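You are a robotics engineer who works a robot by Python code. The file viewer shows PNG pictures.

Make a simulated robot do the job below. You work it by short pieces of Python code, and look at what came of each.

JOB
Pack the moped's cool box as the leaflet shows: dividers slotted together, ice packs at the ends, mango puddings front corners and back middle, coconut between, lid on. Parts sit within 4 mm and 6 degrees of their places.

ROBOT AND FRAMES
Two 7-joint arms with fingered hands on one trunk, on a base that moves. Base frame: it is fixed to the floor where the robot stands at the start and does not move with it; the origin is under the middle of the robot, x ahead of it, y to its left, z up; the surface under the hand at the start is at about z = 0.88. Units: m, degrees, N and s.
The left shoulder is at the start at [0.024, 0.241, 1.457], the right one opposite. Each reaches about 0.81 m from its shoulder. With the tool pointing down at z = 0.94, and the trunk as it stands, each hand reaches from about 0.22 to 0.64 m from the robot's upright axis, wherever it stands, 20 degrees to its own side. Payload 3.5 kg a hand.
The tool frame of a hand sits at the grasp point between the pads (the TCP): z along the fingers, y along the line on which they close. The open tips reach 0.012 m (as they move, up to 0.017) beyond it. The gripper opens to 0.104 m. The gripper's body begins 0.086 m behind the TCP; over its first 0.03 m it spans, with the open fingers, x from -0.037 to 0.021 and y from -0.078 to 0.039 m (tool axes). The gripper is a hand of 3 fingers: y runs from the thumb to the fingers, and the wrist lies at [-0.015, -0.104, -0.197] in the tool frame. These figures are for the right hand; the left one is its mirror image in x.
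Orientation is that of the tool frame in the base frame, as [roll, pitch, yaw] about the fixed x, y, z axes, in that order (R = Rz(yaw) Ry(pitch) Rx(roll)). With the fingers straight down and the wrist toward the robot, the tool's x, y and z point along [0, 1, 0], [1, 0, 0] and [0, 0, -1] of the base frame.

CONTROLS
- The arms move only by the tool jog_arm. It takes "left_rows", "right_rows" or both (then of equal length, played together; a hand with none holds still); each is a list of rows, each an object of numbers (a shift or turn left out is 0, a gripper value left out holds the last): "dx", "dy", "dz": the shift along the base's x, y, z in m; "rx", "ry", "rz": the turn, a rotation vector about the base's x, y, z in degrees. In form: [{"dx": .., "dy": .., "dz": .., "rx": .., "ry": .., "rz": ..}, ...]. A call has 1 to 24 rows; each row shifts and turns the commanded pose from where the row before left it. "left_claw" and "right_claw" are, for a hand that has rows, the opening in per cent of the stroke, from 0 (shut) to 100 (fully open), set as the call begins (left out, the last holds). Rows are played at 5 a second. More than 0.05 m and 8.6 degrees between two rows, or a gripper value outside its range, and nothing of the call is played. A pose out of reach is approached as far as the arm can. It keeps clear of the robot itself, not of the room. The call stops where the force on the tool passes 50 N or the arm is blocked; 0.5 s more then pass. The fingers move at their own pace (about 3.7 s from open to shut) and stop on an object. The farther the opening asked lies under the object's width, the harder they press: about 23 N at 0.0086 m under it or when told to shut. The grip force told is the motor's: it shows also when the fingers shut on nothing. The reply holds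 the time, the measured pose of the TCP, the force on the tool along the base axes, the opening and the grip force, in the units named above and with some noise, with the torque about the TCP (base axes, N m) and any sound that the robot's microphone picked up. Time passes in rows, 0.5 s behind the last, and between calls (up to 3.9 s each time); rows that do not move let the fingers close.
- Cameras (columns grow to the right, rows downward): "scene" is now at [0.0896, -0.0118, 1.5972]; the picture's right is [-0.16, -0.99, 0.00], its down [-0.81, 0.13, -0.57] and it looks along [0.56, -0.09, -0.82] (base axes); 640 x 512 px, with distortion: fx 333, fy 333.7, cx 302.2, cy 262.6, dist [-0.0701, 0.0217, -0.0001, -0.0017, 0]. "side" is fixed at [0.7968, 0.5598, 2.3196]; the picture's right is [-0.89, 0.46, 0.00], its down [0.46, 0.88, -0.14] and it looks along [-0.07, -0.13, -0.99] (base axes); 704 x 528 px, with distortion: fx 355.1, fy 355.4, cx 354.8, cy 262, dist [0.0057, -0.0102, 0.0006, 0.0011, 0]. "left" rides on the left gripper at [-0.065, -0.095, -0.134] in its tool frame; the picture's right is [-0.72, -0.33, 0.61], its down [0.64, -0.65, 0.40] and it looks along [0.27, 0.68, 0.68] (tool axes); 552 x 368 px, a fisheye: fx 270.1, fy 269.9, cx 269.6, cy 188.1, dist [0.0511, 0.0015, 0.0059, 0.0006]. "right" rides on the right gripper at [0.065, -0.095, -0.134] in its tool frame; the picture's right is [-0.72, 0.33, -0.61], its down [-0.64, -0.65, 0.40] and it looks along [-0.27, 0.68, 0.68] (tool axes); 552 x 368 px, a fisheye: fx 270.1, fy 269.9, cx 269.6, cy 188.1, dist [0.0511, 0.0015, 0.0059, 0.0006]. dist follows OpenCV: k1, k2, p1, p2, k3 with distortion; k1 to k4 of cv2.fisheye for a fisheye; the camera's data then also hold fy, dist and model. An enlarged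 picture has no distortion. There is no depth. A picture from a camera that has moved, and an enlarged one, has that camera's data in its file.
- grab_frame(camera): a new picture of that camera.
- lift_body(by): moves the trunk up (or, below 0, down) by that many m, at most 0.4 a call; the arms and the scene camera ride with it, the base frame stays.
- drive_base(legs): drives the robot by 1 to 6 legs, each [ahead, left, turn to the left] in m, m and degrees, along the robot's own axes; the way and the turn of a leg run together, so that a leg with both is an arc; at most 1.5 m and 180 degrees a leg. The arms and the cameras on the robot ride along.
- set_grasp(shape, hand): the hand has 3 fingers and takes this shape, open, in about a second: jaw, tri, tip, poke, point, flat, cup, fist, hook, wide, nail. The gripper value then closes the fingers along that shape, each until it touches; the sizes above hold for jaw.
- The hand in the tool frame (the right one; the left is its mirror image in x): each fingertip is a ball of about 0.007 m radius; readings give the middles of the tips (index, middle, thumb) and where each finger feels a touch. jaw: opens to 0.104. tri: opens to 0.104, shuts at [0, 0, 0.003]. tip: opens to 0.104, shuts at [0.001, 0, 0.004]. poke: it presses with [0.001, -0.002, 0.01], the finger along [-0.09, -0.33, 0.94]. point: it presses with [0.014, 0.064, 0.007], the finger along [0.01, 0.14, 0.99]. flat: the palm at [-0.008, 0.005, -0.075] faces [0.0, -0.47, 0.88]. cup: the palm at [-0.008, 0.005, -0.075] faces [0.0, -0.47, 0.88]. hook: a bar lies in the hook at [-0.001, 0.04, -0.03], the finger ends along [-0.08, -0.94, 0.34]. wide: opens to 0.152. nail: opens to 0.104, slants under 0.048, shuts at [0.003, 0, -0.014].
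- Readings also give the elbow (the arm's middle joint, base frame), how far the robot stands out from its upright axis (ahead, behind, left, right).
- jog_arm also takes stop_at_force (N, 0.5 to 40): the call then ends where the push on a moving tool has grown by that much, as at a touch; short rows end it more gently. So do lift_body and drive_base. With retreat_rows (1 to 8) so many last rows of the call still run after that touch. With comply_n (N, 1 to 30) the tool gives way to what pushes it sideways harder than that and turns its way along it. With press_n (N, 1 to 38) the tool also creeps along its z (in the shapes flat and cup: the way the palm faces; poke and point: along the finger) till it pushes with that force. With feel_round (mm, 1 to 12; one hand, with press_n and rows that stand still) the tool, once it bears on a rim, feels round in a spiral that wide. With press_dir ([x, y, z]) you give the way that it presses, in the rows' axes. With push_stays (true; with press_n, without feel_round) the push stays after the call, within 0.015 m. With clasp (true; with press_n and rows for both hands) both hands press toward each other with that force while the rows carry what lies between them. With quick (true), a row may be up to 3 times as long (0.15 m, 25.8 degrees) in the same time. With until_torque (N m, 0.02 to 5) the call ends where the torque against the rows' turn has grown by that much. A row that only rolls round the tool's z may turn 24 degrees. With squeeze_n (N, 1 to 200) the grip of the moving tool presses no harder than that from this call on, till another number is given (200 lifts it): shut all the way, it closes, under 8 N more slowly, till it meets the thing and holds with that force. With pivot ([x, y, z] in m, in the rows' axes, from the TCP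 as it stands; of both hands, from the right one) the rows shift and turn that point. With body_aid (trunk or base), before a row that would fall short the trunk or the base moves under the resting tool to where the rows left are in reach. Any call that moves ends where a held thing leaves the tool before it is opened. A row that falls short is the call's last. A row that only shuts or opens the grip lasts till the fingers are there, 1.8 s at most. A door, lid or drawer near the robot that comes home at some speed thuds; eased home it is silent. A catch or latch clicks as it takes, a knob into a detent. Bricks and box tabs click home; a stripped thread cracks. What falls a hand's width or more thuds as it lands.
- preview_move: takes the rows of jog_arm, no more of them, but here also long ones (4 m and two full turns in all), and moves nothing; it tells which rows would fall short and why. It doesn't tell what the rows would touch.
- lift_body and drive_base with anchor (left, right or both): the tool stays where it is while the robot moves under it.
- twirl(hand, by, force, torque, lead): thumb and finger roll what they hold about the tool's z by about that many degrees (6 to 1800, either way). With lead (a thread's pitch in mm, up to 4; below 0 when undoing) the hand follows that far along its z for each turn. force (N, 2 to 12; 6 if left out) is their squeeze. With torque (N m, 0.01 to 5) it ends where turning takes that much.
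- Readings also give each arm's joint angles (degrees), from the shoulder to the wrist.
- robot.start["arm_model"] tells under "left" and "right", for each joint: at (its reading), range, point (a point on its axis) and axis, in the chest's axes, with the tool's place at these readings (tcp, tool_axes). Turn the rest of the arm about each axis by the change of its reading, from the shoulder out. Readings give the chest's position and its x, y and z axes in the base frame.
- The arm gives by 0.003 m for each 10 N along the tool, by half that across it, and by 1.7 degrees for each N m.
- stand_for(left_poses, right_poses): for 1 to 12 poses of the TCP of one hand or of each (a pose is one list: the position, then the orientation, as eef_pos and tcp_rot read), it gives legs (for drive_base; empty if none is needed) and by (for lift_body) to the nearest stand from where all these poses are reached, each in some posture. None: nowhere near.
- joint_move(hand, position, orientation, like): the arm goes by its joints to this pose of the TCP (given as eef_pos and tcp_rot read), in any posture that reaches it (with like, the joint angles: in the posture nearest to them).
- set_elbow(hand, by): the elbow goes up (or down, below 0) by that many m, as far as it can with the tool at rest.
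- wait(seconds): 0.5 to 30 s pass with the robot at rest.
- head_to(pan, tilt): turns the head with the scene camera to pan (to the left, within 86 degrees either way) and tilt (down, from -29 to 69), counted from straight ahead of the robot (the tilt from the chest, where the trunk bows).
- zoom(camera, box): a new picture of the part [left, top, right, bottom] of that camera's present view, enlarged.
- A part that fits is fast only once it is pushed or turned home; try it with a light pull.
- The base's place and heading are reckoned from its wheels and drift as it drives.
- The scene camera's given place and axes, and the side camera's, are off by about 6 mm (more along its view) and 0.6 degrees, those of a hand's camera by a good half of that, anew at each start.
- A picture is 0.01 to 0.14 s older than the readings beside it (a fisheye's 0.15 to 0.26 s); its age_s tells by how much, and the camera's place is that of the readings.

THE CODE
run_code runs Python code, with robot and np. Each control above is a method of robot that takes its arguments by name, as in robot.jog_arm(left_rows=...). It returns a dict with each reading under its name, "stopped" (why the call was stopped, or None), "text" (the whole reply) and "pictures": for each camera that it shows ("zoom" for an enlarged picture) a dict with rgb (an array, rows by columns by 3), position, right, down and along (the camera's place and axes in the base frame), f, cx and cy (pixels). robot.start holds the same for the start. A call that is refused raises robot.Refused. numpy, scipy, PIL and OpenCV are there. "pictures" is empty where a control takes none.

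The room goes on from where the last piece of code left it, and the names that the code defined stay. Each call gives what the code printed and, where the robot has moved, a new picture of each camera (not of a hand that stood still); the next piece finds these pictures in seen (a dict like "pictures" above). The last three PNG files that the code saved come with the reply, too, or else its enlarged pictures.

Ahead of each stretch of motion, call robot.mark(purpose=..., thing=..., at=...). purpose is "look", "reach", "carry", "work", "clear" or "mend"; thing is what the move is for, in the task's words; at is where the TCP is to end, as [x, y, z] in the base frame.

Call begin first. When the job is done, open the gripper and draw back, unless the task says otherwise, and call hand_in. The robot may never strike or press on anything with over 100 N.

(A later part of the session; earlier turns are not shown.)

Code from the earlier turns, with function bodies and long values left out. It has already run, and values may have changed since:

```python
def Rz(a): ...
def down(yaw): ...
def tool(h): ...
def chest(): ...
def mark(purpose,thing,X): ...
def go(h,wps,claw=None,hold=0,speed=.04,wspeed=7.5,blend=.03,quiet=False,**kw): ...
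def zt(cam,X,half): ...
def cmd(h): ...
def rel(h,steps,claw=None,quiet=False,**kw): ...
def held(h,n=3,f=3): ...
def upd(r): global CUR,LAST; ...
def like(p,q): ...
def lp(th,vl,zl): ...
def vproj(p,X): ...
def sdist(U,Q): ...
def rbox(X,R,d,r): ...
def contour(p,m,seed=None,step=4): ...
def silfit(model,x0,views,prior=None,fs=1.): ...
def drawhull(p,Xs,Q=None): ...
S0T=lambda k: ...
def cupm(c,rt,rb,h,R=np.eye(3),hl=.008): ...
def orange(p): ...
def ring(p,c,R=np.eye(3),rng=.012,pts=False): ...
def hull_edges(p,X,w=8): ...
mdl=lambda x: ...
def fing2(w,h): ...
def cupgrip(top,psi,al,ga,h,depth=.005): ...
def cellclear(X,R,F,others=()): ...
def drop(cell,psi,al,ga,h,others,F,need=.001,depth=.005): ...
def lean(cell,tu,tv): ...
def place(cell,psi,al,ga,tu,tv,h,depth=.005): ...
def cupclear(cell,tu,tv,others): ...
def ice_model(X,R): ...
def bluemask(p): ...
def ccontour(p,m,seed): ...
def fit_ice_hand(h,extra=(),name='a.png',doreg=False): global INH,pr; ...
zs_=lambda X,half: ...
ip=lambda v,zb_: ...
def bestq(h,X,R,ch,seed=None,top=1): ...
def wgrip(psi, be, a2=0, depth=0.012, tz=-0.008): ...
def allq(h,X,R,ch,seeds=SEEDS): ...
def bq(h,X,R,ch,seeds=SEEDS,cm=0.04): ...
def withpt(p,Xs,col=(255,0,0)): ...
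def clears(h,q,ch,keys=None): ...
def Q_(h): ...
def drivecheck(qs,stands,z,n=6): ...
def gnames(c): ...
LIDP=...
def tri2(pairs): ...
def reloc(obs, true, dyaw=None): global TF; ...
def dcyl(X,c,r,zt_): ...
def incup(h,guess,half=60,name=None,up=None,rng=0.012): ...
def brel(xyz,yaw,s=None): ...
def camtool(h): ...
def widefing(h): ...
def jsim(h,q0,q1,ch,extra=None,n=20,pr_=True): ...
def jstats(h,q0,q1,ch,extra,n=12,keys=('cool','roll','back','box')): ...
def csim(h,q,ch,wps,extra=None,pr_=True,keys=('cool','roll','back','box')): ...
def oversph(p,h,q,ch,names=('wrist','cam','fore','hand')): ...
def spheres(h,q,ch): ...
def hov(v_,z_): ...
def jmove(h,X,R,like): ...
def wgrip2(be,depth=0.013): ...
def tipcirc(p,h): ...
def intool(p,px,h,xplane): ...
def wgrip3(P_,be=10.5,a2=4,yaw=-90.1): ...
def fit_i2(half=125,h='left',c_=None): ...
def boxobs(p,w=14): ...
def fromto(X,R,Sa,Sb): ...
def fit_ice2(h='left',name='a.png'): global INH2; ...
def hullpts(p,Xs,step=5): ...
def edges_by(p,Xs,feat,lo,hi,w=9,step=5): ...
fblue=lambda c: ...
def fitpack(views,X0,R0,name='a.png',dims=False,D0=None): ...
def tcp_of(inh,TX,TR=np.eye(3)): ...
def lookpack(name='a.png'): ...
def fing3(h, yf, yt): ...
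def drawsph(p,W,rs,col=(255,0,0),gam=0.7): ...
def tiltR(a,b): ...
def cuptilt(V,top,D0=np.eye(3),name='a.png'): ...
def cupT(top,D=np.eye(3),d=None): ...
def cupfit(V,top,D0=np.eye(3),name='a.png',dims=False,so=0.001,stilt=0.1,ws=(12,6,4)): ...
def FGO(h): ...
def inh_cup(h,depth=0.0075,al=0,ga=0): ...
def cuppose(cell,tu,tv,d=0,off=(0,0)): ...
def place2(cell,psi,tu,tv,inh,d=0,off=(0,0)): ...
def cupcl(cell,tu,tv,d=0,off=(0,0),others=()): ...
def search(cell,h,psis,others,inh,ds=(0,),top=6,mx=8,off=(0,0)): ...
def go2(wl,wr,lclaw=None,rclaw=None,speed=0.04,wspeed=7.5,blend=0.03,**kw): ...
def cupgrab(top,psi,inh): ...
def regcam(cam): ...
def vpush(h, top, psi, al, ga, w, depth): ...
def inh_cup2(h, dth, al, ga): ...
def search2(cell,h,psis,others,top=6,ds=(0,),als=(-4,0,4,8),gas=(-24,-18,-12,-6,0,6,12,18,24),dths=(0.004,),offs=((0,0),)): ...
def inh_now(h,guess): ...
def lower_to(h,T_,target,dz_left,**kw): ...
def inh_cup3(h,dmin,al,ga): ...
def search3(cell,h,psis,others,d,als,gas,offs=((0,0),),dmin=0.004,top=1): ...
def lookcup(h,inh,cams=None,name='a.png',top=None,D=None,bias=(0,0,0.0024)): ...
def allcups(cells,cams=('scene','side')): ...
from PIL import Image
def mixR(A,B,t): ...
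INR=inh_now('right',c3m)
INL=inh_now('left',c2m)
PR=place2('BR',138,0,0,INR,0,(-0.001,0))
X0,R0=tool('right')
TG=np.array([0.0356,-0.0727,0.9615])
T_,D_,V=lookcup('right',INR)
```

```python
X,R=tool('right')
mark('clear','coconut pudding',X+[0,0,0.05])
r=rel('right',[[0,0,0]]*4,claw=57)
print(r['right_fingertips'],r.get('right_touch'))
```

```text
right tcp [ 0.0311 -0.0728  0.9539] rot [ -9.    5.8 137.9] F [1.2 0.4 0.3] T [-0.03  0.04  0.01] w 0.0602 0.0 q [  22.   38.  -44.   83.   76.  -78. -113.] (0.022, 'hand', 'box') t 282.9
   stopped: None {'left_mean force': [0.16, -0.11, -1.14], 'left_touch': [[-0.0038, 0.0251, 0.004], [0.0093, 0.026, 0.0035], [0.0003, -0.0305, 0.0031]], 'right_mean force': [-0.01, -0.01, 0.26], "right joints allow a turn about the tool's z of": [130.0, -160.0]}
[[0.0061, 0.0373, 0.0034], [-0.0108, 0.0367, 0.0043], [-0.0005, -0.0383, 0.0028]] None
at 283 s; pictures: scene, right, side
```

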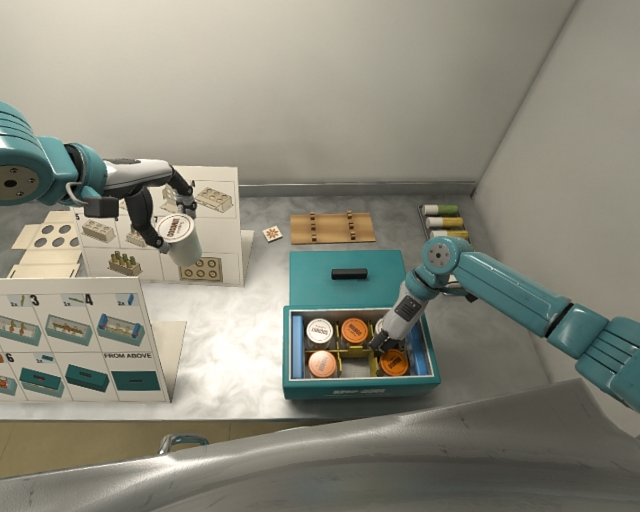

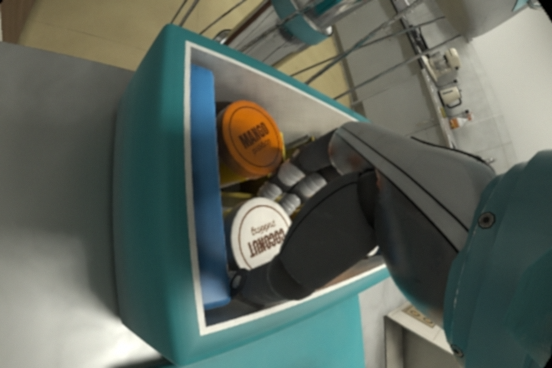

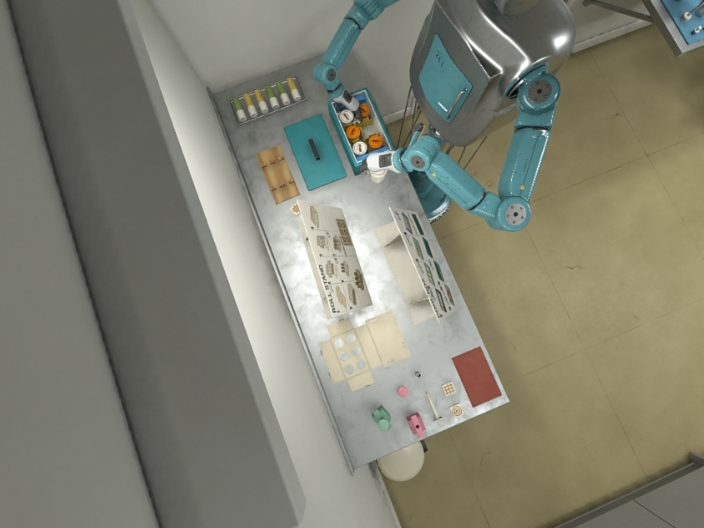

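```python
X,R=tool('right')
W=np.array([0.15,-0.05,1.10])
wr=[(X+[0,0,0.009],R,0.0045),(X+[0,0,0.03],R,0.011),(X+[0,0,0.065],R,0.02),(W,down(80))]
print(csim('right',Q_('right'),chest(),[w[:2] for w in wr],None,False,('cool','roll','back','box','rwall')))
mark('clear','coconut pudding',W)
go('right',wr,blend=0.015)
allcups(['FR','FL','BM','BL','BR'],('scene','side','right'))
```

```text
(array([ 32.2013,  37.7125, -30.3431,  88.0256,  74.7015, -75.4216, -50.9124]), 0.026)
right tcp [ 0.1496 -0.0481  1.1005] rot [ 0.  0. 80.] F [ 0.   1.1 -1. ] T [ 0.01 -0.01  0.02] w 0.0602 0.0 q [ 32.  38. -30.  88.  75. -75. -51.] (0.092, 'elbow', 'rwall') t 286.3
   stopped: None {'left_touch': [[-0.0043, 0.0251, 0.0042], [0.0087, 0.0255, 0.0043], [0.0012, -0.0299, 0.0029]], "right joints allow a turn about the tool's z of": [160.0, -130.0]}
reg scene 160 shift mm [-3.1 -2.7 -1.7] rot [ 0.14 -0.34  0.06] rms px 0.02
reg right 154 shift mm [0.1 0.3 0.7] rot [-0.21  0.09  0.32] rms px 0.04
FR [('scene', [-0.5, 0.5], 0.02248, 72), ('side', [-0.4, 0.3], 0.02252, 72), ('right', [-0.2, 0.7], 0.02246, 57)]
FL [('scene', [0.9, -0.7], 0.02246, 52), ('side', [0.9, -0.5], 0.02252, 72), ('right', [1.4, -0.8], 0.02237, 72)]
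BM [('scene', [-1.4, 0.1], 0.02247, 72), ('side', [-1.3, 0.1], 0.02252, 72), ('right', [-1.2, 0.4], 0.02242, 72)]
BL [('scene', [-0.5, 1.4], 0.02247, 72), ('side', [-0.5, 1.6], 0.02253, 72), ('right', [-0.3, 1.4], 0.02241, 72)]
BR [('scene', [-1.3, 0.0], 0.02247, 72), ('side', [-1.2, -0.1], 0.02252, 72), ('right', [-1.2, 0.3], 0.02247, 72)]
at 286 s; pictures: scene, right, side, 1118_zoom.png, 1120_zoom.png, 1122_zoom.png
```

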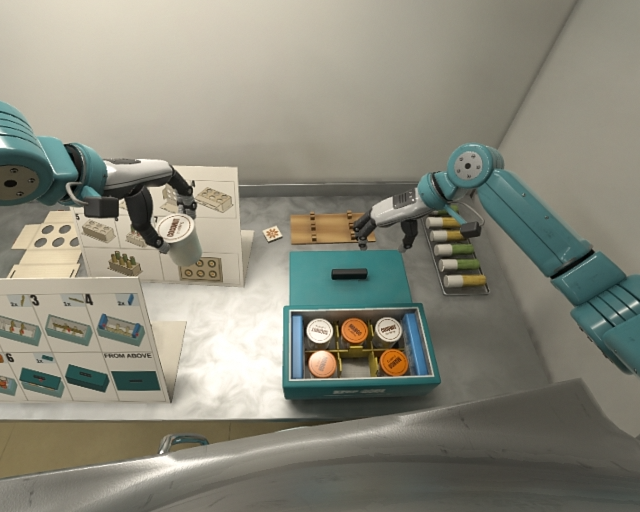

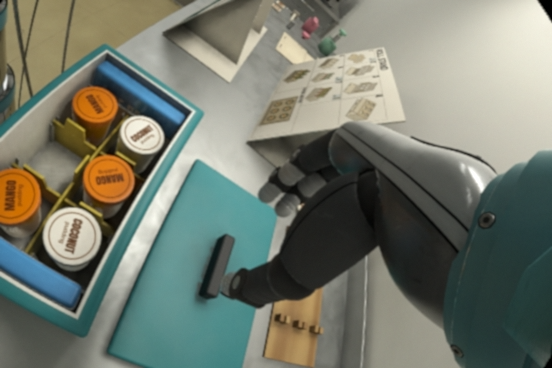

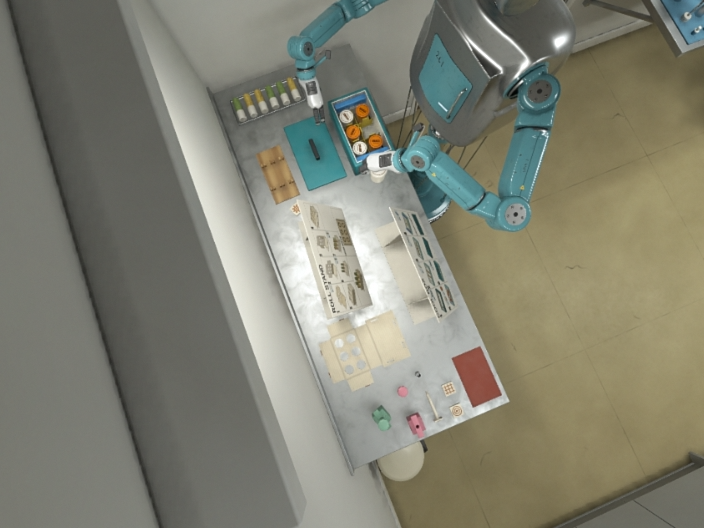

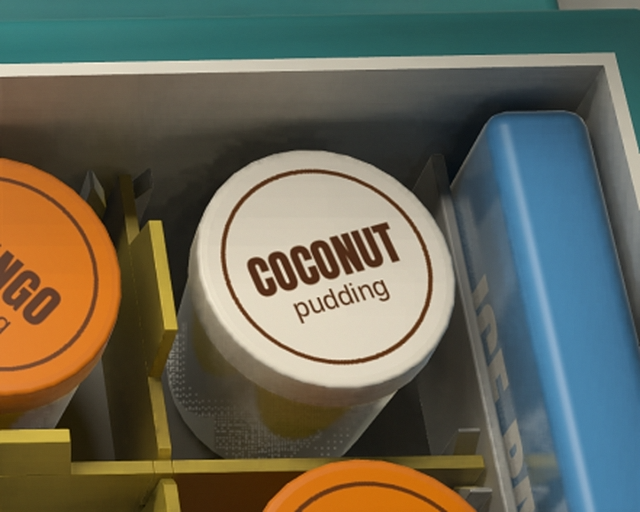

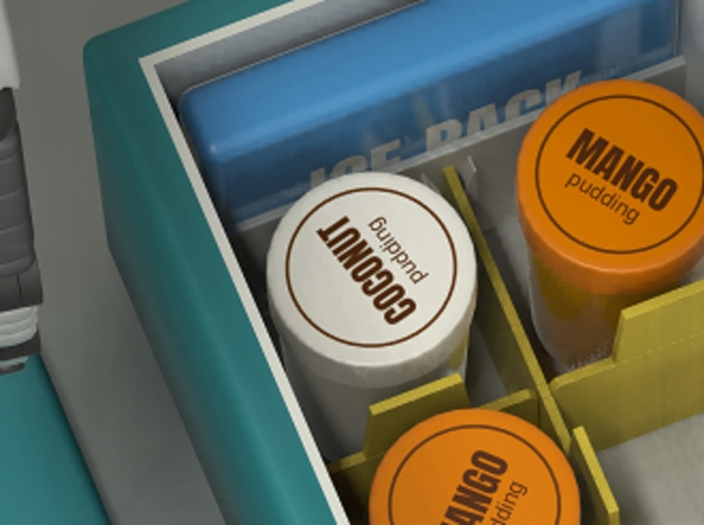

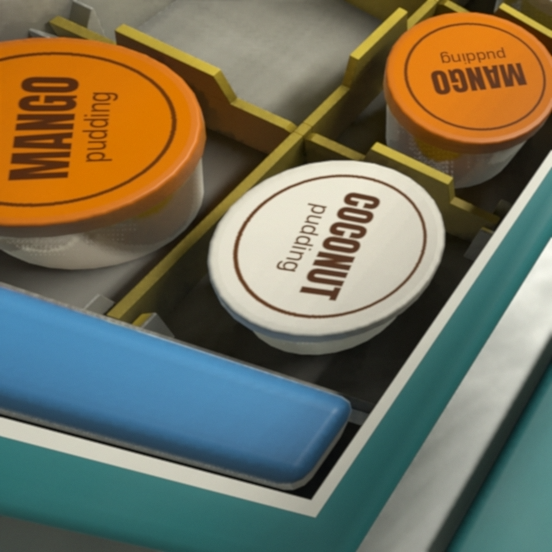

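```python
q=regcam('right')
LIDP['right4']=like(zt('right',[0.19,0,0.91],130),q)
LIDP['right4h']=like(zt('right',[0.21,0,0.915],46),q)
PL=place2('FM',-48,0,0,INL,0.004); print(PL)
X0,R0=tool('left'); print(X0)
wl=[(np.array([-0.03,0.02,1.09]),PL[1]),(PL[0]+[0,0,0.091],PL[1]),(PL[0],PL[1])]
print(csim('left',Q_('left'),chest(),wl,None,True,('cool','roll','back','box','rwall')))
for w in [0.0487,0.054,0.057,0.06]:
    F=fing2(w,'left'); print(w,cellclear(PL[0],PL[1],F,['FL','FR','BM','BL','BR']))
```

```text
reg right 154 shift mm [0.1 0.3 0.7] rot [-0.21  0.09  0.32] rms px 0.04
(array([-0.0387,  0.0005,  0.9626]), array([[ 0.7321,  0.6691, -0.1275],
       [ 0.66  , -0.7431, -0.1102],
       [-0.1685, -0.0034, -0.9857]]))
[0.0661 0.2922 1.2603]
[0.056 0.259 1.24 ] [ 63  47 -65 124  58 -70  45] e 0.000 {} (9,)
[0.044 0.227 1.22 ] [ 61  42 -68 125  54 -70  47] e 0.000 {} (9,)
[0.033 0.196 1.2  ] [ 59  38 -71 124  50 -69  47] e 0.000 {} (9,)
[0.021 0.164 1.18 ] [ 57  33 -74 123  46 -69  47] e 0.000 {} (9,)
[0.01  0.132 1.16 ] [ 56  28 -77 120  42 -68  47] e 0.000 {} (9,)
[-0.001  0.1    1.14 ] [ 54  23 -80 117  39 -66  46] e 0.000 {} (9,)
[-0.013  0.068  1.12 ] [ 52  18 -83 113  37 -65  45] e 0.000 {} (9,)
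[-0.024  0.036  1.1  ] [ 51  13 -85 107  35 -62  43] e 0.000 {} (9,)
[-0.03  0.02  1.09] [ 50  10 -86 105  34 -61  42] e 0.000 {} (9,)
[-0.036  0.007  1.066] [ 47   8 -88 100  31 -59  42] e 0.000 {} (9,)
[-0.039  0.     1.054] [ 46   6 -89  98  30 -57  42] e 0.000 {} (9,)
[-0.039  0.     1.017] [ 43   6 -91  92  28 -52  41] e 0.000 {} (9,)
[-0.039  0.     0.981] [ 41   5 -92  85  26 -46  40] e 0.000 {'box': (0.045, 'hand')} (9,)
[-0.039  0.     0.963] [ 40   4 -93  81  25 -43  39] e 0.000 {'box': (0.027, 'hand')} (9,)
(array([ 39.5434,   3.7716, -92.8334,  81.2648,  25.3995, -42.5908,  39.1115]), 0.027)
0.0487 (np.float64(-0.0007093149790811156), 'wallF', 'th1')
0.054 (np.float64(-0.0017565409817132584), 'wallF', 'th1')
0.057 (np.float64(-0.0023493104171654258), 'wallF', 'th1')
0.06 (np.float64(-0.002942079852617579), 'wallF', 'th1')
at 286 s; pictures: 1125_zoom.png, 1127_zoom.png, 1129_zoom.png
```

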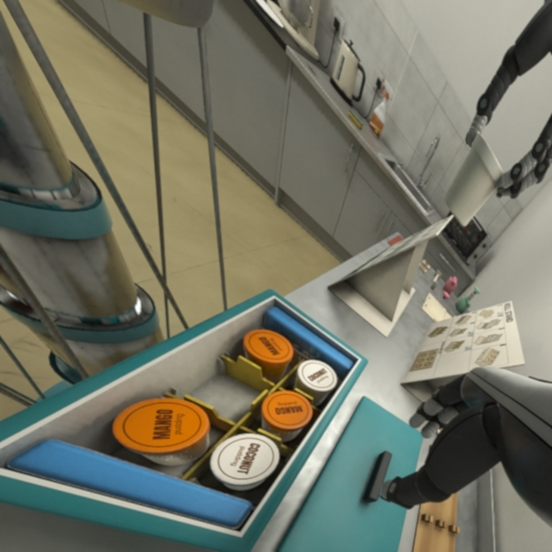

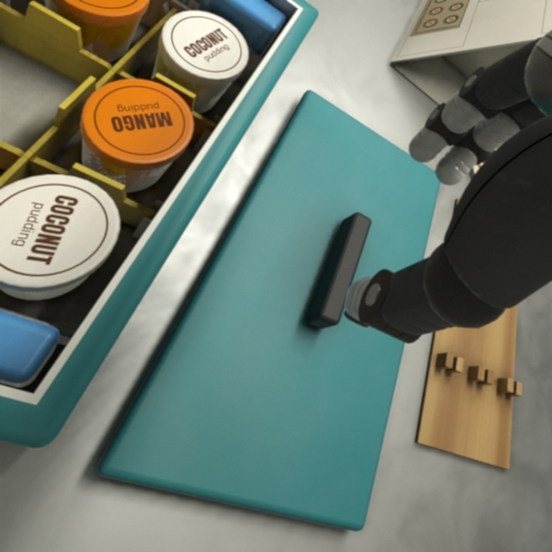

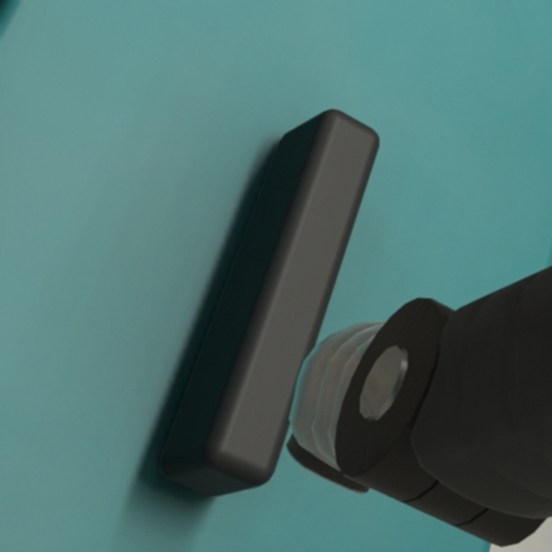

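```python
INL2=(np.array([0.001,-0.002,-0.0028]),INL[1])
for d in [0.0,0.002,0.004]:
  for psi in [-44,-46,-48,-50,-52,-54]:
    PL=place2('FM',psi,0,0,INL2,d)
    print(d,psi,[ (round(c[0]*1000,1),)+tuple(c[1:]) for c in [cellclear(PL[0],PL[1],fing2(w,'left'),['FL','FR','BM','BL','BR']) for w in [0.0487,0.056]]])
```

```text
0.0 -44 [(np.float64(-2.2), 'ltab', 'mid0'), (np.float64(-1.6), 'wallF', 'th1')]
0.0 -46 [(np.float64(-1.0), 'ltab', 'mid0'), (np.float64(-0.6), 'wallF', 'th1')]
0.0 -48 [(np.float64(-1.6), 'tab-1-1', 'idx0'), (np.float64(-1.5), 'tab-1-1', 'idx0')]
0.0 -50 [(np.float64(-2.6), 'tab-1-1', 'idx0'), (np.float64(-2.8), 'tab-1-1', 'idx0')]
0.0 -52 [(np.float64(-3.4), 'tab-1-1', 'idx0'), (np.float64(-4.1), 'tab-1-1', 'idx0')]
0.0 -54 [(np.float64(-3.9), 'tab-1-1', 'idx0'), (np.float64(-5.3), 'tab-1-1', 'idx0')]
0.002 -44 [(np.float64(-1.9), 'ltab', 'mid0'), (np.float64(-1.6), 'wallF', 'th1')]
0.002 -46 [(np.float64(-0.7), 'ltab', 'mid0'), (np.float64(-0.6), 'wallF', 'th1')]
0.002 -48 [(np.float64(-1.1), 'tab-1-1', 'idx0'), (np.float64(-1.0), 'tab-1-1', 'idx0')]
0.002 -50 [(np.float64(-2.0), 'tab-1-1', 'idx0'), (np.float64(-2.1), 'tab-1-1', 'idx0')]
0.002 -52 [(np.float64(-2.6), 'tab-1-1', 'idx0'), (np.float64(-3.2), 'tab-1-1', 'idx0')]
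0.002 -54 [(np.float64(-3.1), 'tab-1-1', 'idx0'), (np.float64(-4.0), 'tab-1-1', 'idx0')]
0.004 -44 [(np.float64(-1.5), 'ltab', 'mid0'), (np.float64(-1.6), 'wallF', 'th1')]
0.004 -46 [(np.float64(-0.4), 'ltab', 'mid0'), (np.float64(-0.6), 'wallF', 'th1')]
0.004 -48 [(np.float64(-0.0), 'tab-1-1', 'idx0'), (np.float64(0.1), 'tab-1-1', 'idx0')]
0.004 -50 [(np.float64(-0.8), 'tab-1-1', 'idx0'), (np.float64(-0.9), 'tab-1-1', 'idx0')]
0.004 -52 [(np.float64(-1.3), 'tab-1-1', 'idx0'), (np.float64(-1.7), 'tab-1-1', 'idx0')]
0.004 -54 [(np.float64(-1.6), 'tab-1-1', 'idx0'), (np.float64(-2.2), 'tab-1-1', 'idx0')]
at 286 s; pictures: none, as the robot has not moved
```

```python
PL=place2('FM',-48,0,0,INL2,0.0)
mark('carry','coconut pudding',PL[0])
go('left',[(np.array([-0.028,0.025,1.095]),PL[1]),(PL[0]+[0,0,0.095],PL[1])])
T_,D_,V=lookcup('left',INL2,('left','right','scene','side')); print(T_,D_[:,2])
```

```text
left tcp [-0.0357 -0.0028  1.0542] rot [ -9.6   0.3 -48.1] F [-0.1  0.4 -0.9] T [ 0.   -0.01 -0.01] w 0.0479 8.5 q [ 46.   6. -88.  97.  30. -57.  42.] (0.118, 'hand', 'box') t 289.0
   stopped: None {'left_touch': [[-0.0042, 0.025, 0.004], [0.0089, 0.0251, 0.0039], [0.0005, -0.0304, 0.0037]], "left joints allow a turn about the tool's z of": [100.0, -50.0]}
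reg left 112 shift mm [-1.1  0.1  0.5] rot [ 0.24 -0.2  -0.06] rms px 0.02
  left [-0.7  0.1  0. ] r 0.02216 45 scaled [ 0.7 -0.5 -2. ]
reg right 129 shift mm [0.3 0.3 1.1] rot [-0.17  0.04  0.06] rms px 0.03
  right [ 0.5 -0.2 -0. ] r 0.02219 26 scaled [-0.9  1.6 -2.3]
reg scene 100 shift mm [-1.  -0.9 -1.5] rot [-0.02 -0.14  0.03] rms px 0.04
  scene [-0.8  0.2  0. ] r 0.02225 42 scaled [ 1.4 -1.  -5.9]
  side [0.6 0.2 0. ] r 0.02236 36 scaled [-1.2 -3.5 -6.9]
expected [-0.0359 -0.0003  1.0592] seen [-0.0359 -0.0003  1.0584] diff mm [-0.  -0.  -0.8] tilt [-0.  -0.1] bottom [-0.0359 -0.0002  0.9924]
[-0.0359 -0.0003  1.0584] [-0.0001 -0.0024  1.    ]
at 289 s; pictures: scene, left, side
```

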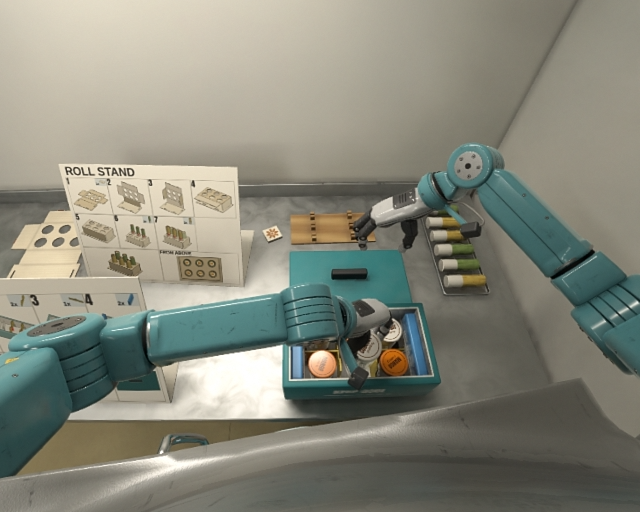

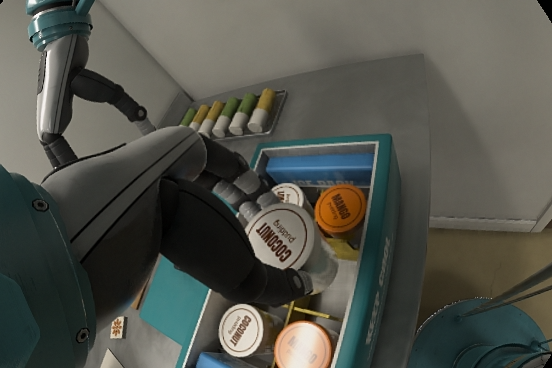

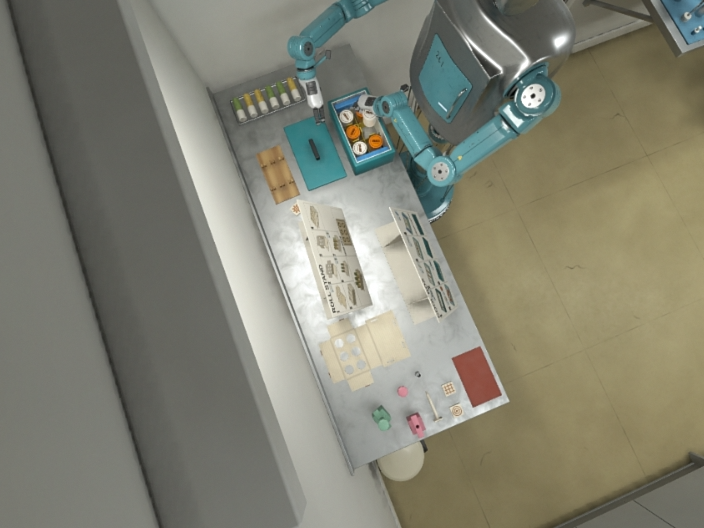

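View a.png

```text
The path a.png is not an absolute path, it should start with `/`. Maybe you meant /a.png?
```

```python
im=Image.open('a.png'); print(im.size)
w,h=im.size
im.resize((1900,int(h*1900/w))).save('b.png')
```

```text
(2448, 552)
at 289 s; pictures: b.png
```

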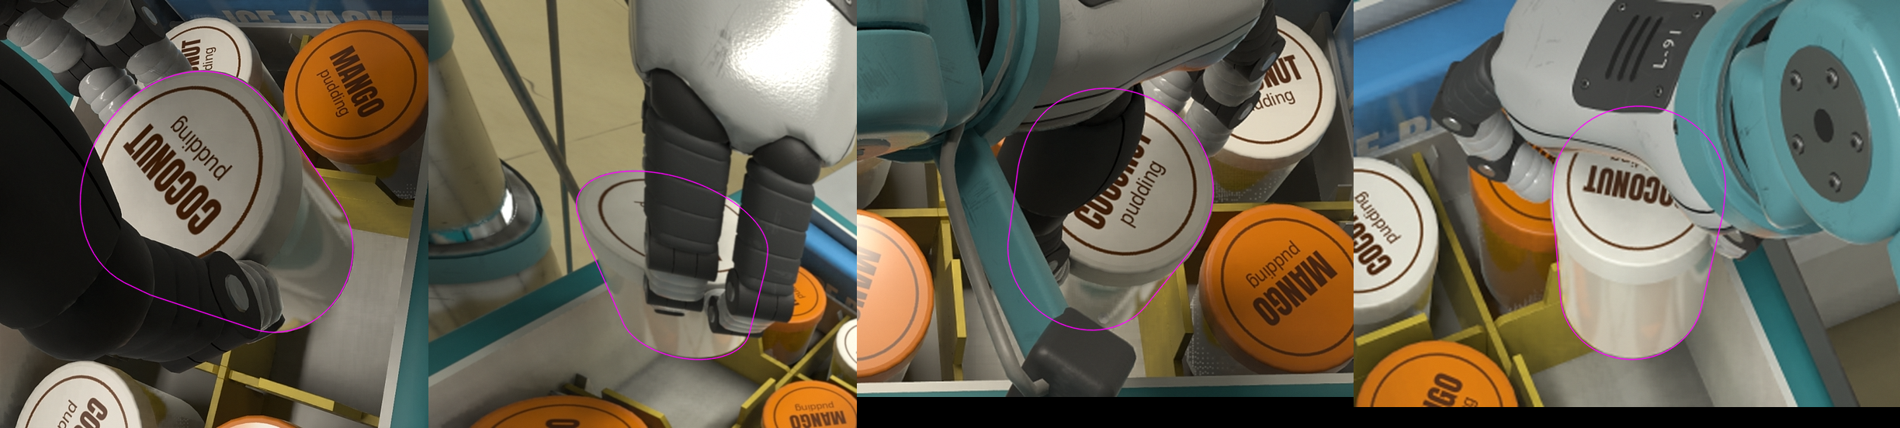

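```python
TG=np.array([-0.036,0.0,0.9615])
lower_to('left',T_,TG,0.026)
T_,D_,V=lookcup('left',INL2,('left','right','side')); print(T_,D_[:,2])
X,R=tool('left')
for t in LAST['left_fingertips']: print(X+R@np.array(t))
```

```text
left tcp [-0.0359 -0.0026  0.9819] rot [ -9.6   0.3 -48.1] F [-0.2 -0.  -0.7] T [ 0.01 -0.02 -0.02] w 0.0479 8.0 q [ 40.   4. -91.  84.  27. -46.  38.] (0.047, 'hand', 'box') t 290.5
   stopped: None {'left_touch': [[-0.0045, 0.0247, 0.0043], [0.0083, 0.0249, 0.0046], [0.0016, -0.0297, 0.0027]], "left joints allow a turn about the tool's z of": [20.0, -40.0]}
reg left 101 shift mm [-0.5  1.2 -0. ] rot [ 0.15 -0.15  0.02] rms px 0.04
  left [ 0.3 -0.  -0. ] r 0.02234 45 scaled [ 0.9 -0.3 -0.9]
reg right 127 shift mm [0.4 0.6 1.2] rot [-0.18  0.05  0.06] rms px 0.04
  right [ 0.9 -0.1 -0. ] r 0.02241 30 scaled [ 0.6  0.3 -0.8]
  side [ 0.8 -0.2 -0. ] r 0.02238 32 scaled [-0.7 -3.1 -5.8]
expected [-0.0361 -0.0002  0.9869] seen [-0.0355 -0.0003  0.9867] diff mm [ 0.7 -0.1 -0.2] tilt [-0.  -0.1] bottom [-0.0355 -0.0001  0.9207]
[-0.0355 -0.0003  0.9867] [-0.0001 -0.0024  1.    ]
[-0.0224 -0.0284  0.9788]
[-0.0087 -0.0183  0.9764]
[-0.0595  0.0232  0.979 ]
at 290 s; pictures: scene, left, side, a.png
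```

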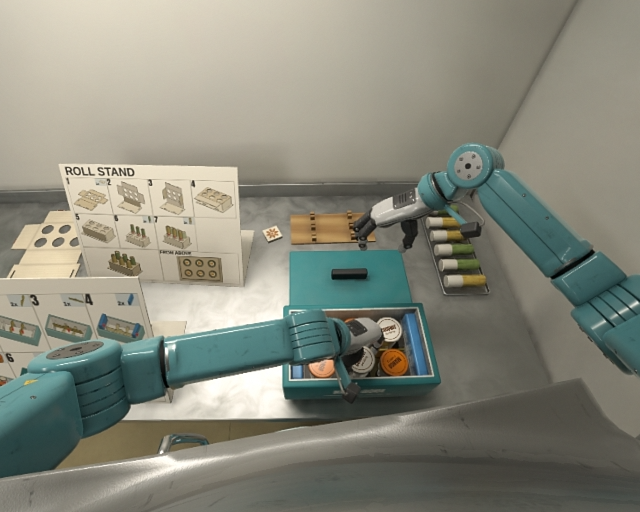

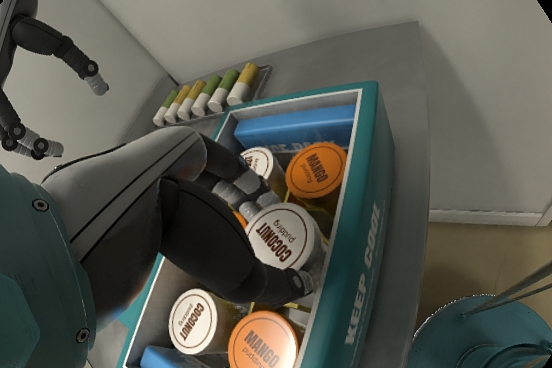

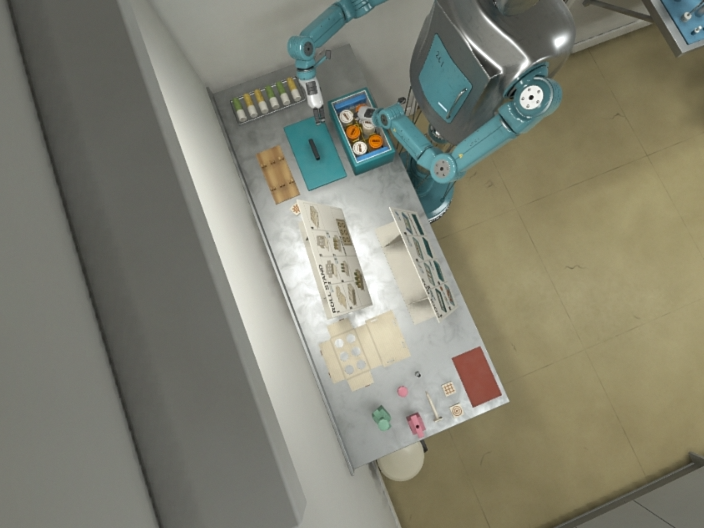

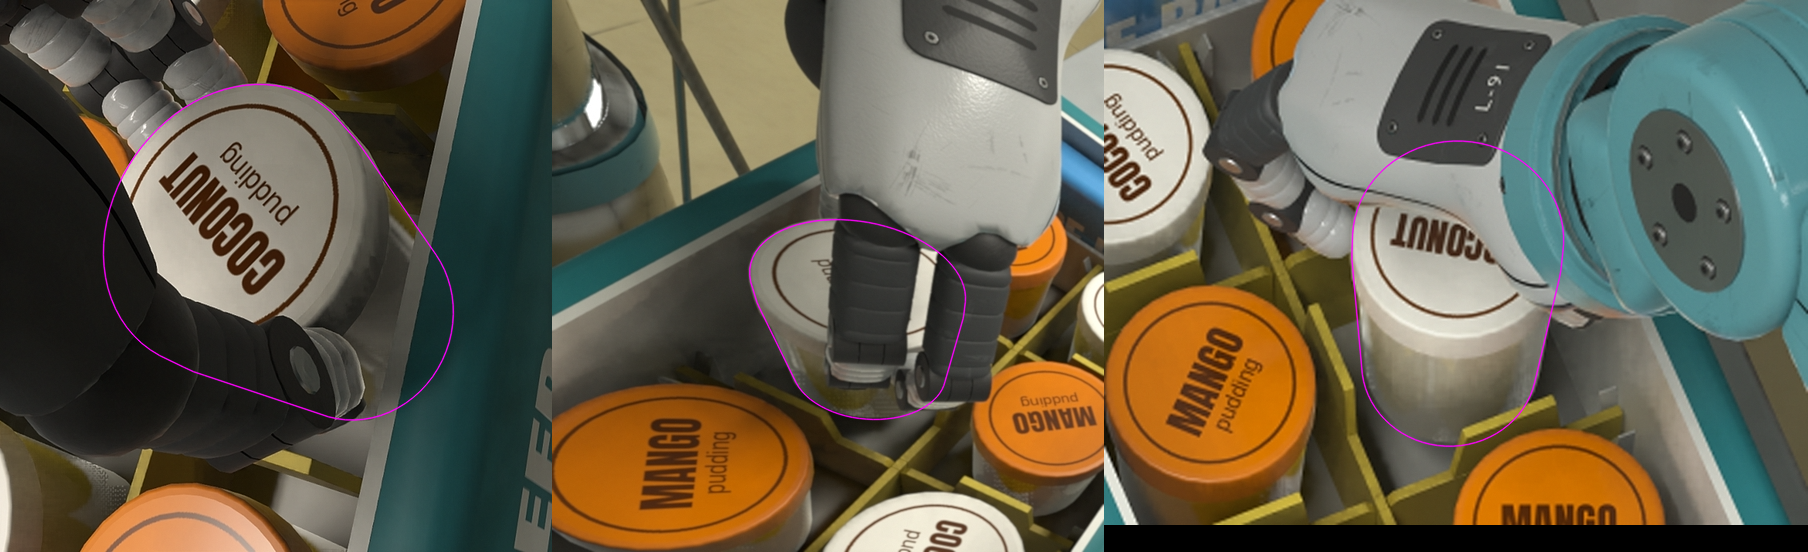

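```python
TG=np.array([-0.0363,0.0003,0.9615])
lower_to('left',T_,TG,0.0005,step=0.004,still=2,stop_at_force=2.5)
T_,D_,V=lookcup('left',INL2,('left','right','side')); print(T_,D_[:,2])
X,R=tool('left')
for t in LAST['left_fingertips']: print(X+R@np.array(t))
```

```text
left tcp [-0.0371 -0.0012  0.9588] rot [ -9.6   0.3 -48.1] F [-0.2  0.5 -0.6] T [-0.01 -0.05  0.01] w 0.0479 8.0 q [ 39.   3. -92.  79.  26. -42.  38.] (0.022, 'hand', 'box') t 292.4
   stopped: None {'left_mean force': [-0.23, -0.42, -0.74], 'left_touch': [[-0.004, 0.0252, 0.0037], [0.0094, 0.0246, 0.0032], [0.0001, -0.0299, 0.0032]], 'right_mean force': [-0.14, -0.47, -0.17], "left joints allow a turn about the tool's z of": [20.0, -40.0]}
reg left 89 shift mm [-1.5  1.   1. ] rot [ 0.09 -0.16  0.03] rms px 0.03
  left [-0.4 -1.  -0. ] r 0.02215 44 scaled [ 1.  -1.6 -2.1]
reg right 131 shift mm [0.3 0.6 1.2] rot [-0.16  0.04  0.05] rms px 0.03
  right [ 1.4 -1.6 -0. ] r 0.02239 29 scaled [ 0.9 -1.1 -1.1]
  side [ 1.1 -0.5 -0. ] r 0.02228 32 scaled [ -1.9  -6.5 -12. ]
expected [-0.0374  0.0012  0.9638] seen [-0.0367  0.      0.9624] diff mm [ 0.7 -1.2 -1.4] tilt [-0.  -0.1] bottom [-0.0367  0.0002  0.8964]
[-0.0367  0.      0.9624] [-0.0001 -0.0024  1.    ]
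[-0.0236 -0.027   0.9557]
[-0.0099 -0.0169  0.9533]
[-0.0607  0.0245  0.9559]
at 292 s; pictures: scene, left, side, a.png
```

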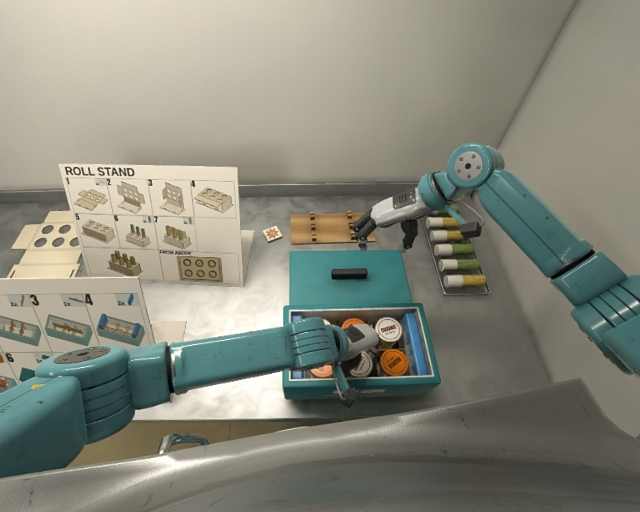

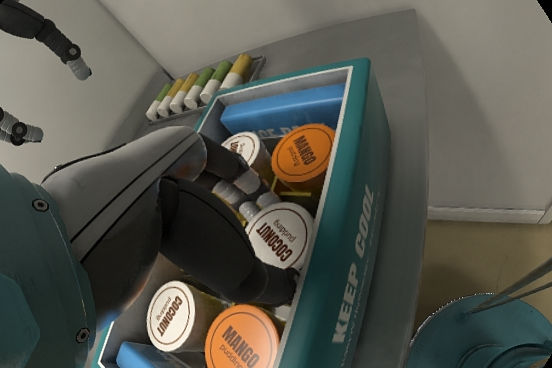

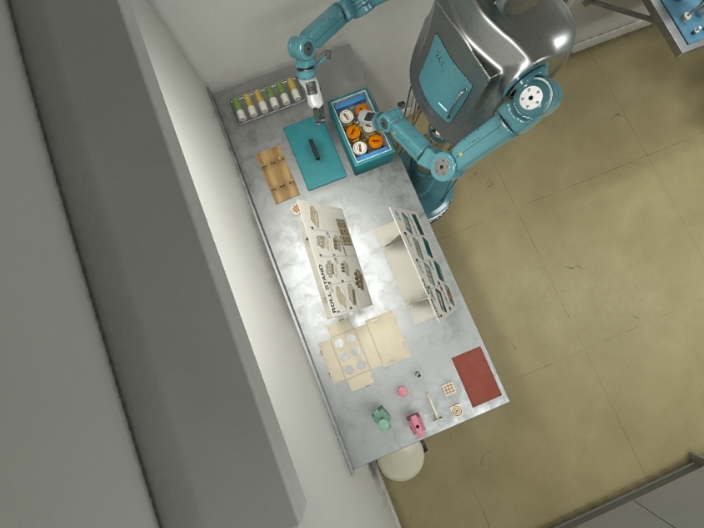

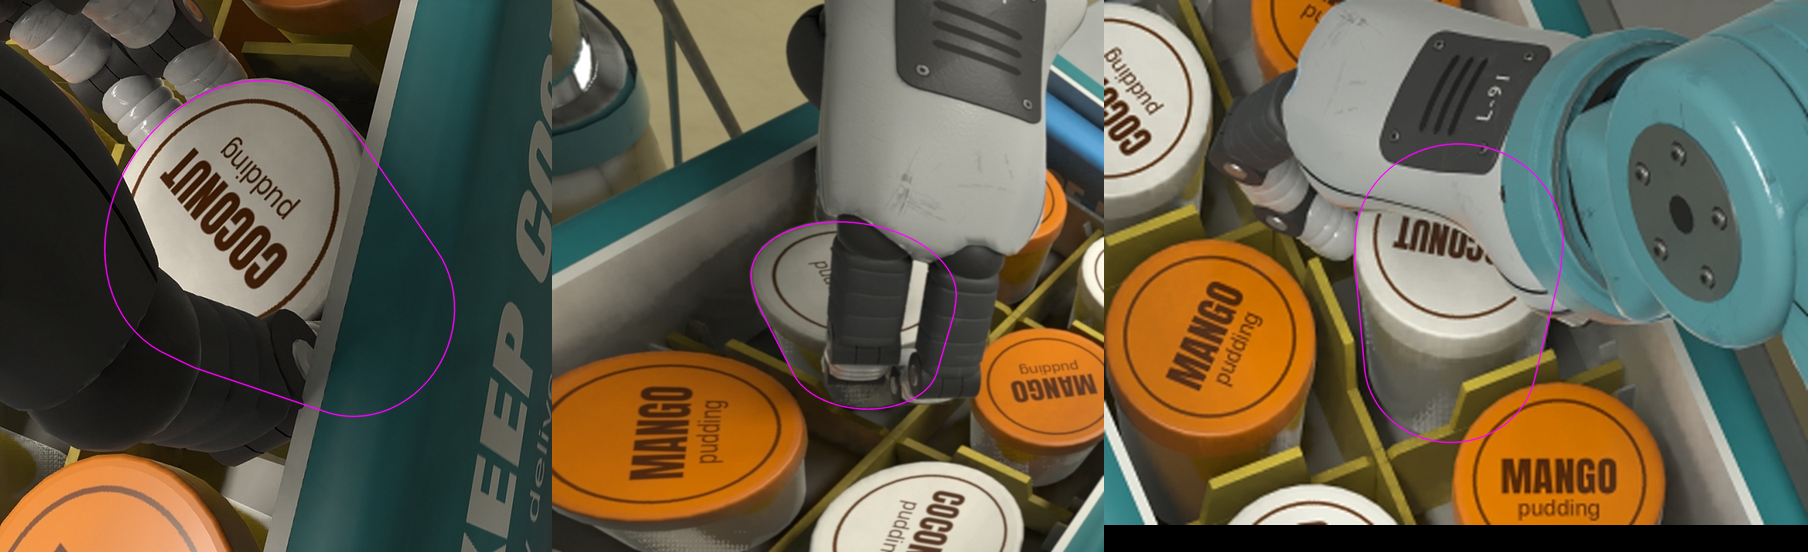

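```python
X,R=tool('left')
mark('clear','coconut pudding',X+[0,0,0.05])
r=rel('left',[[0.0005,-0.0003,-0.001]]+[[0,0,0]]*3,claw=37)
print(r['left_fingertips'],r.get('left_touch'))
T_,D_,V=lookcup('left',INL2,('left','right','side'))
```

```text
left tcp [-0.0364 -0.0012  0.9587] rot [ -9.6   0.3 -48.1] F [ 1.8 -0.5 -0.1] T [ 0.01  0.01 -0.02] w 0.0566 0.0 q [ 39.   3. -92.  79.  26. -42.  38.] (0.021, 'hand', 'box') t 293.6
   stopped: None {'left_mean force': [0.86, -0.58, -0.08], 'left_touch': [None, None, [-0.0068, -0.05, -0.0169]], 'right_mean force': [0.18, 0.0, 0.32], "left joints allow a turn about the tool's z of": [20.0, -40.0]}
[[-0.0063, 0.0331, 0.0038], [0.0105, 0.0338, 0.0039], [0.0007, -0.0389, 0.0032]] [None, None, [-0.0068, -0.05, -0.0169]]
reg left 88 shift mm [-0.8  0.   0.4] rot [ 0.09 -0.33  0.02] rms px 0.03
  left [-1.6 -0.6 -0. ] r 0.02217 45 scaled [-0.3 -1.2 -2. ]
reg right 130 shift mm [0.4 0.6 1.2] rot [-0.15  0.04  0.07] rms px 0.05
  right [ 1.3 -2.3 -0. ] r 0.02223 33 scaled [ 0.1 -0.8 -3.1]
  side [ 0.7 -0.1 -0. ] r 0.02246 32 scaled [ 0.3 -0.9 -1.5]
expected [-0.0367  0.0012  0.9637] seen [-0.0365 -0.      0.9613] diff mm [ 0.1 -1.2 -2.4] tilt [-0.  -0.1] bottom [-0.0365  0.0001  0.8953]
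at 294 s; pictures: scene, left, side, a.png
```

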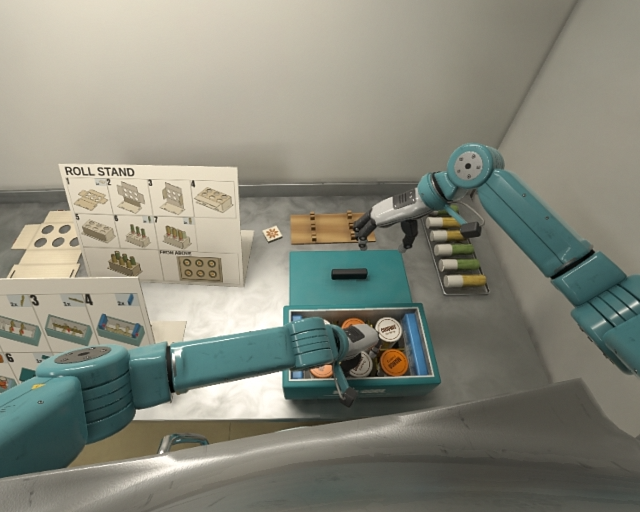

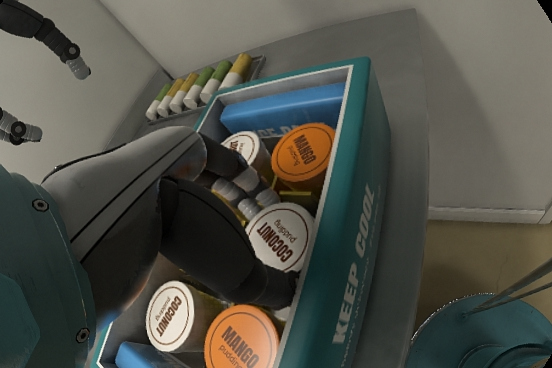

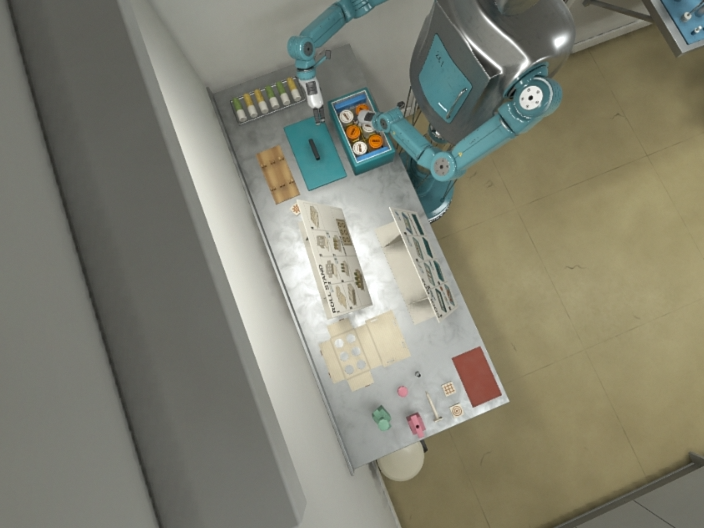

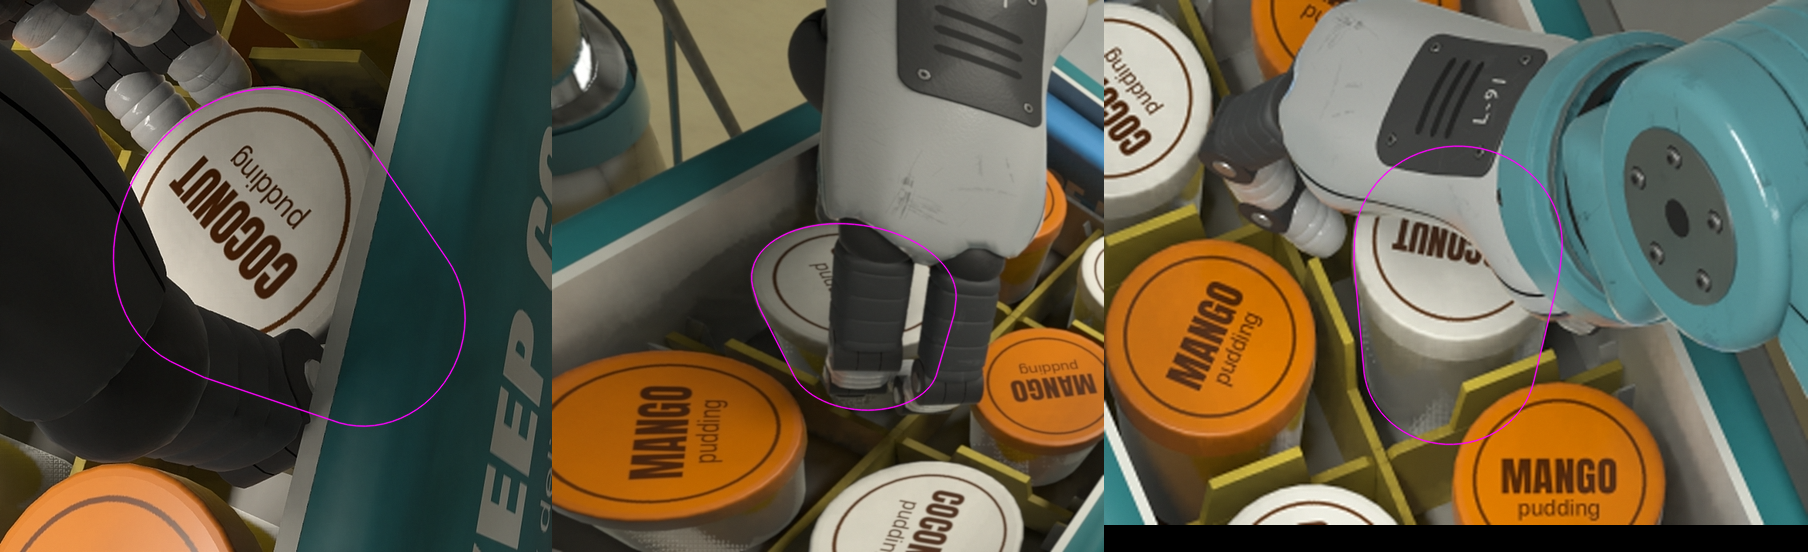

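```python
X,R=tool('left')
W=np.array([-0.05,0.25,1.05])
wl=[(X+[0.001,0.0003,0.009],R,0.0045),(X+[0.003,0.0,0.03],R,0.011),(X+[0.003,0.005,0.075],R,0.02),(W,Rz(-14)@R)]
q_,cl_=csim('left',Q_('left'),chest(),[w[:2] for w in wl],None,True,('cool','roll','back','box'))
if cl_>0.02:
    mark('clear','coconut pudding',W)
    go('left',wl,blend=0.02)
    allcups(['FR','FL','BM','BL','BR','FM'],('scene','side','right'))
```

```text
[-0.035 -0.001  0.968] [ 40   4 -92  82  26 -44  38] e 0.000 {'box': (0.032, 'hand')} (9,)
[-0.033 -0.001  0.989] [ 41   4 -91  86  27 -47  39] e 0.000 {'box': (0.053, 'hand')} (9,)
[-0.033  0.002  1.019] [ 44   6 -90  92  29 -52  40] e 0.000 {} (9,)
[-0.033  0.004  1.034] [ 45   6 -89  95  29 -54  41] e 0.000 {} (9,)
[-0.036  0.042  1.036] [ 46  14 -90 100  33 -52  37] e 0.000 {} (9,)
[-0.039  0.08   1.039] [ 48  21 -90 105  36 -50  34] e 0.000 {} (9,)
[-0.041  0.117  1.041] [ 50  28 -91 109  41 -46  29] e 0.000 {} (9,)
[-0.044  0.155  1.044] [ 52  34 -93 112  47 -42  23] e 0.000 {} (9,)
[-0.046  0.193  1.046] [ 55  41 -95 113  54 -38  15] e 0.000 {} (9,)
[-0.049  0.231  1.049] [ 58  47 -98 114  63 -35   4] e 0.000 {} (9,)
[-0.05  0.25  1.05] [ 60  50 -99 114  68 -33  -2] e 0.000 {} (9,)
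left tcp [-0.0499  0.2496  1.0483] rot [ -9.7  -0.2 -62. ] F [ 0.2  0.8 -0.3] T [-0.03 -0.02  0.02] w 0.0577 0.0 q [  60.   50. -100.  114.   69.  -32.   -2.] (0.091, 'hand', 'cool') t 296.8
   stopped: None {"left joints allow a turn about the tool's z of": [180.0, -150.0]}
reg scene 160 shift mm [-3.5 -2.7 -1.7] rot [ 0.15 -0.36  0.07] rms px 0.03
reg right 151 shift mm [0.4 1.  1.3] rot [-0.17  0.08  0.1 ] rms px 0.04
FR [('scene', [-0.5, 0.5], 0.02247, 72), ('side', [-0.4, 0.3], 0.02251, 72), ('right', [-0.2, 0.7], 0.02244, 55)]
FL [('scene', [0.9, -0.7], 0.02247, 52), ('side', [0.9, -0.5], 0.02252, 72), ('right', [1.4, -0.9], 0.02236, 72)]
BM [('scene', [-1.5, 0.1], 0.02249, 72), ('side', [-1.3, 0.1], 0.02252, 72), ('right', [-1.3, 0.3], 0.0224, 72)]
BL [('scene', [-0.6, 1.4], 0.02248, 72), ('side', [-0.5, 1.5], 0.02252, 72), ('right', [-0.3, 1.2], 0.02239, 72)]
BR [('scene', [-1.3, 0.0], 0.02248, 72), ('side', [-1.2, -0.1], 0.02252, 72), ('right', [-1.2, 0.3], 0.02247, 72)]
FM [('scene', [-0.2, -0.2], 0.02246, 72), ('side', [-0.2, -0.2], 0.02252, 72), ('right', [0.1, -0.1], 0.0224, 72)]
at 297 s; pictures: scene, left, side, 1218_zoom.png, 1220_zoom.png, 1222_zoom.png
```

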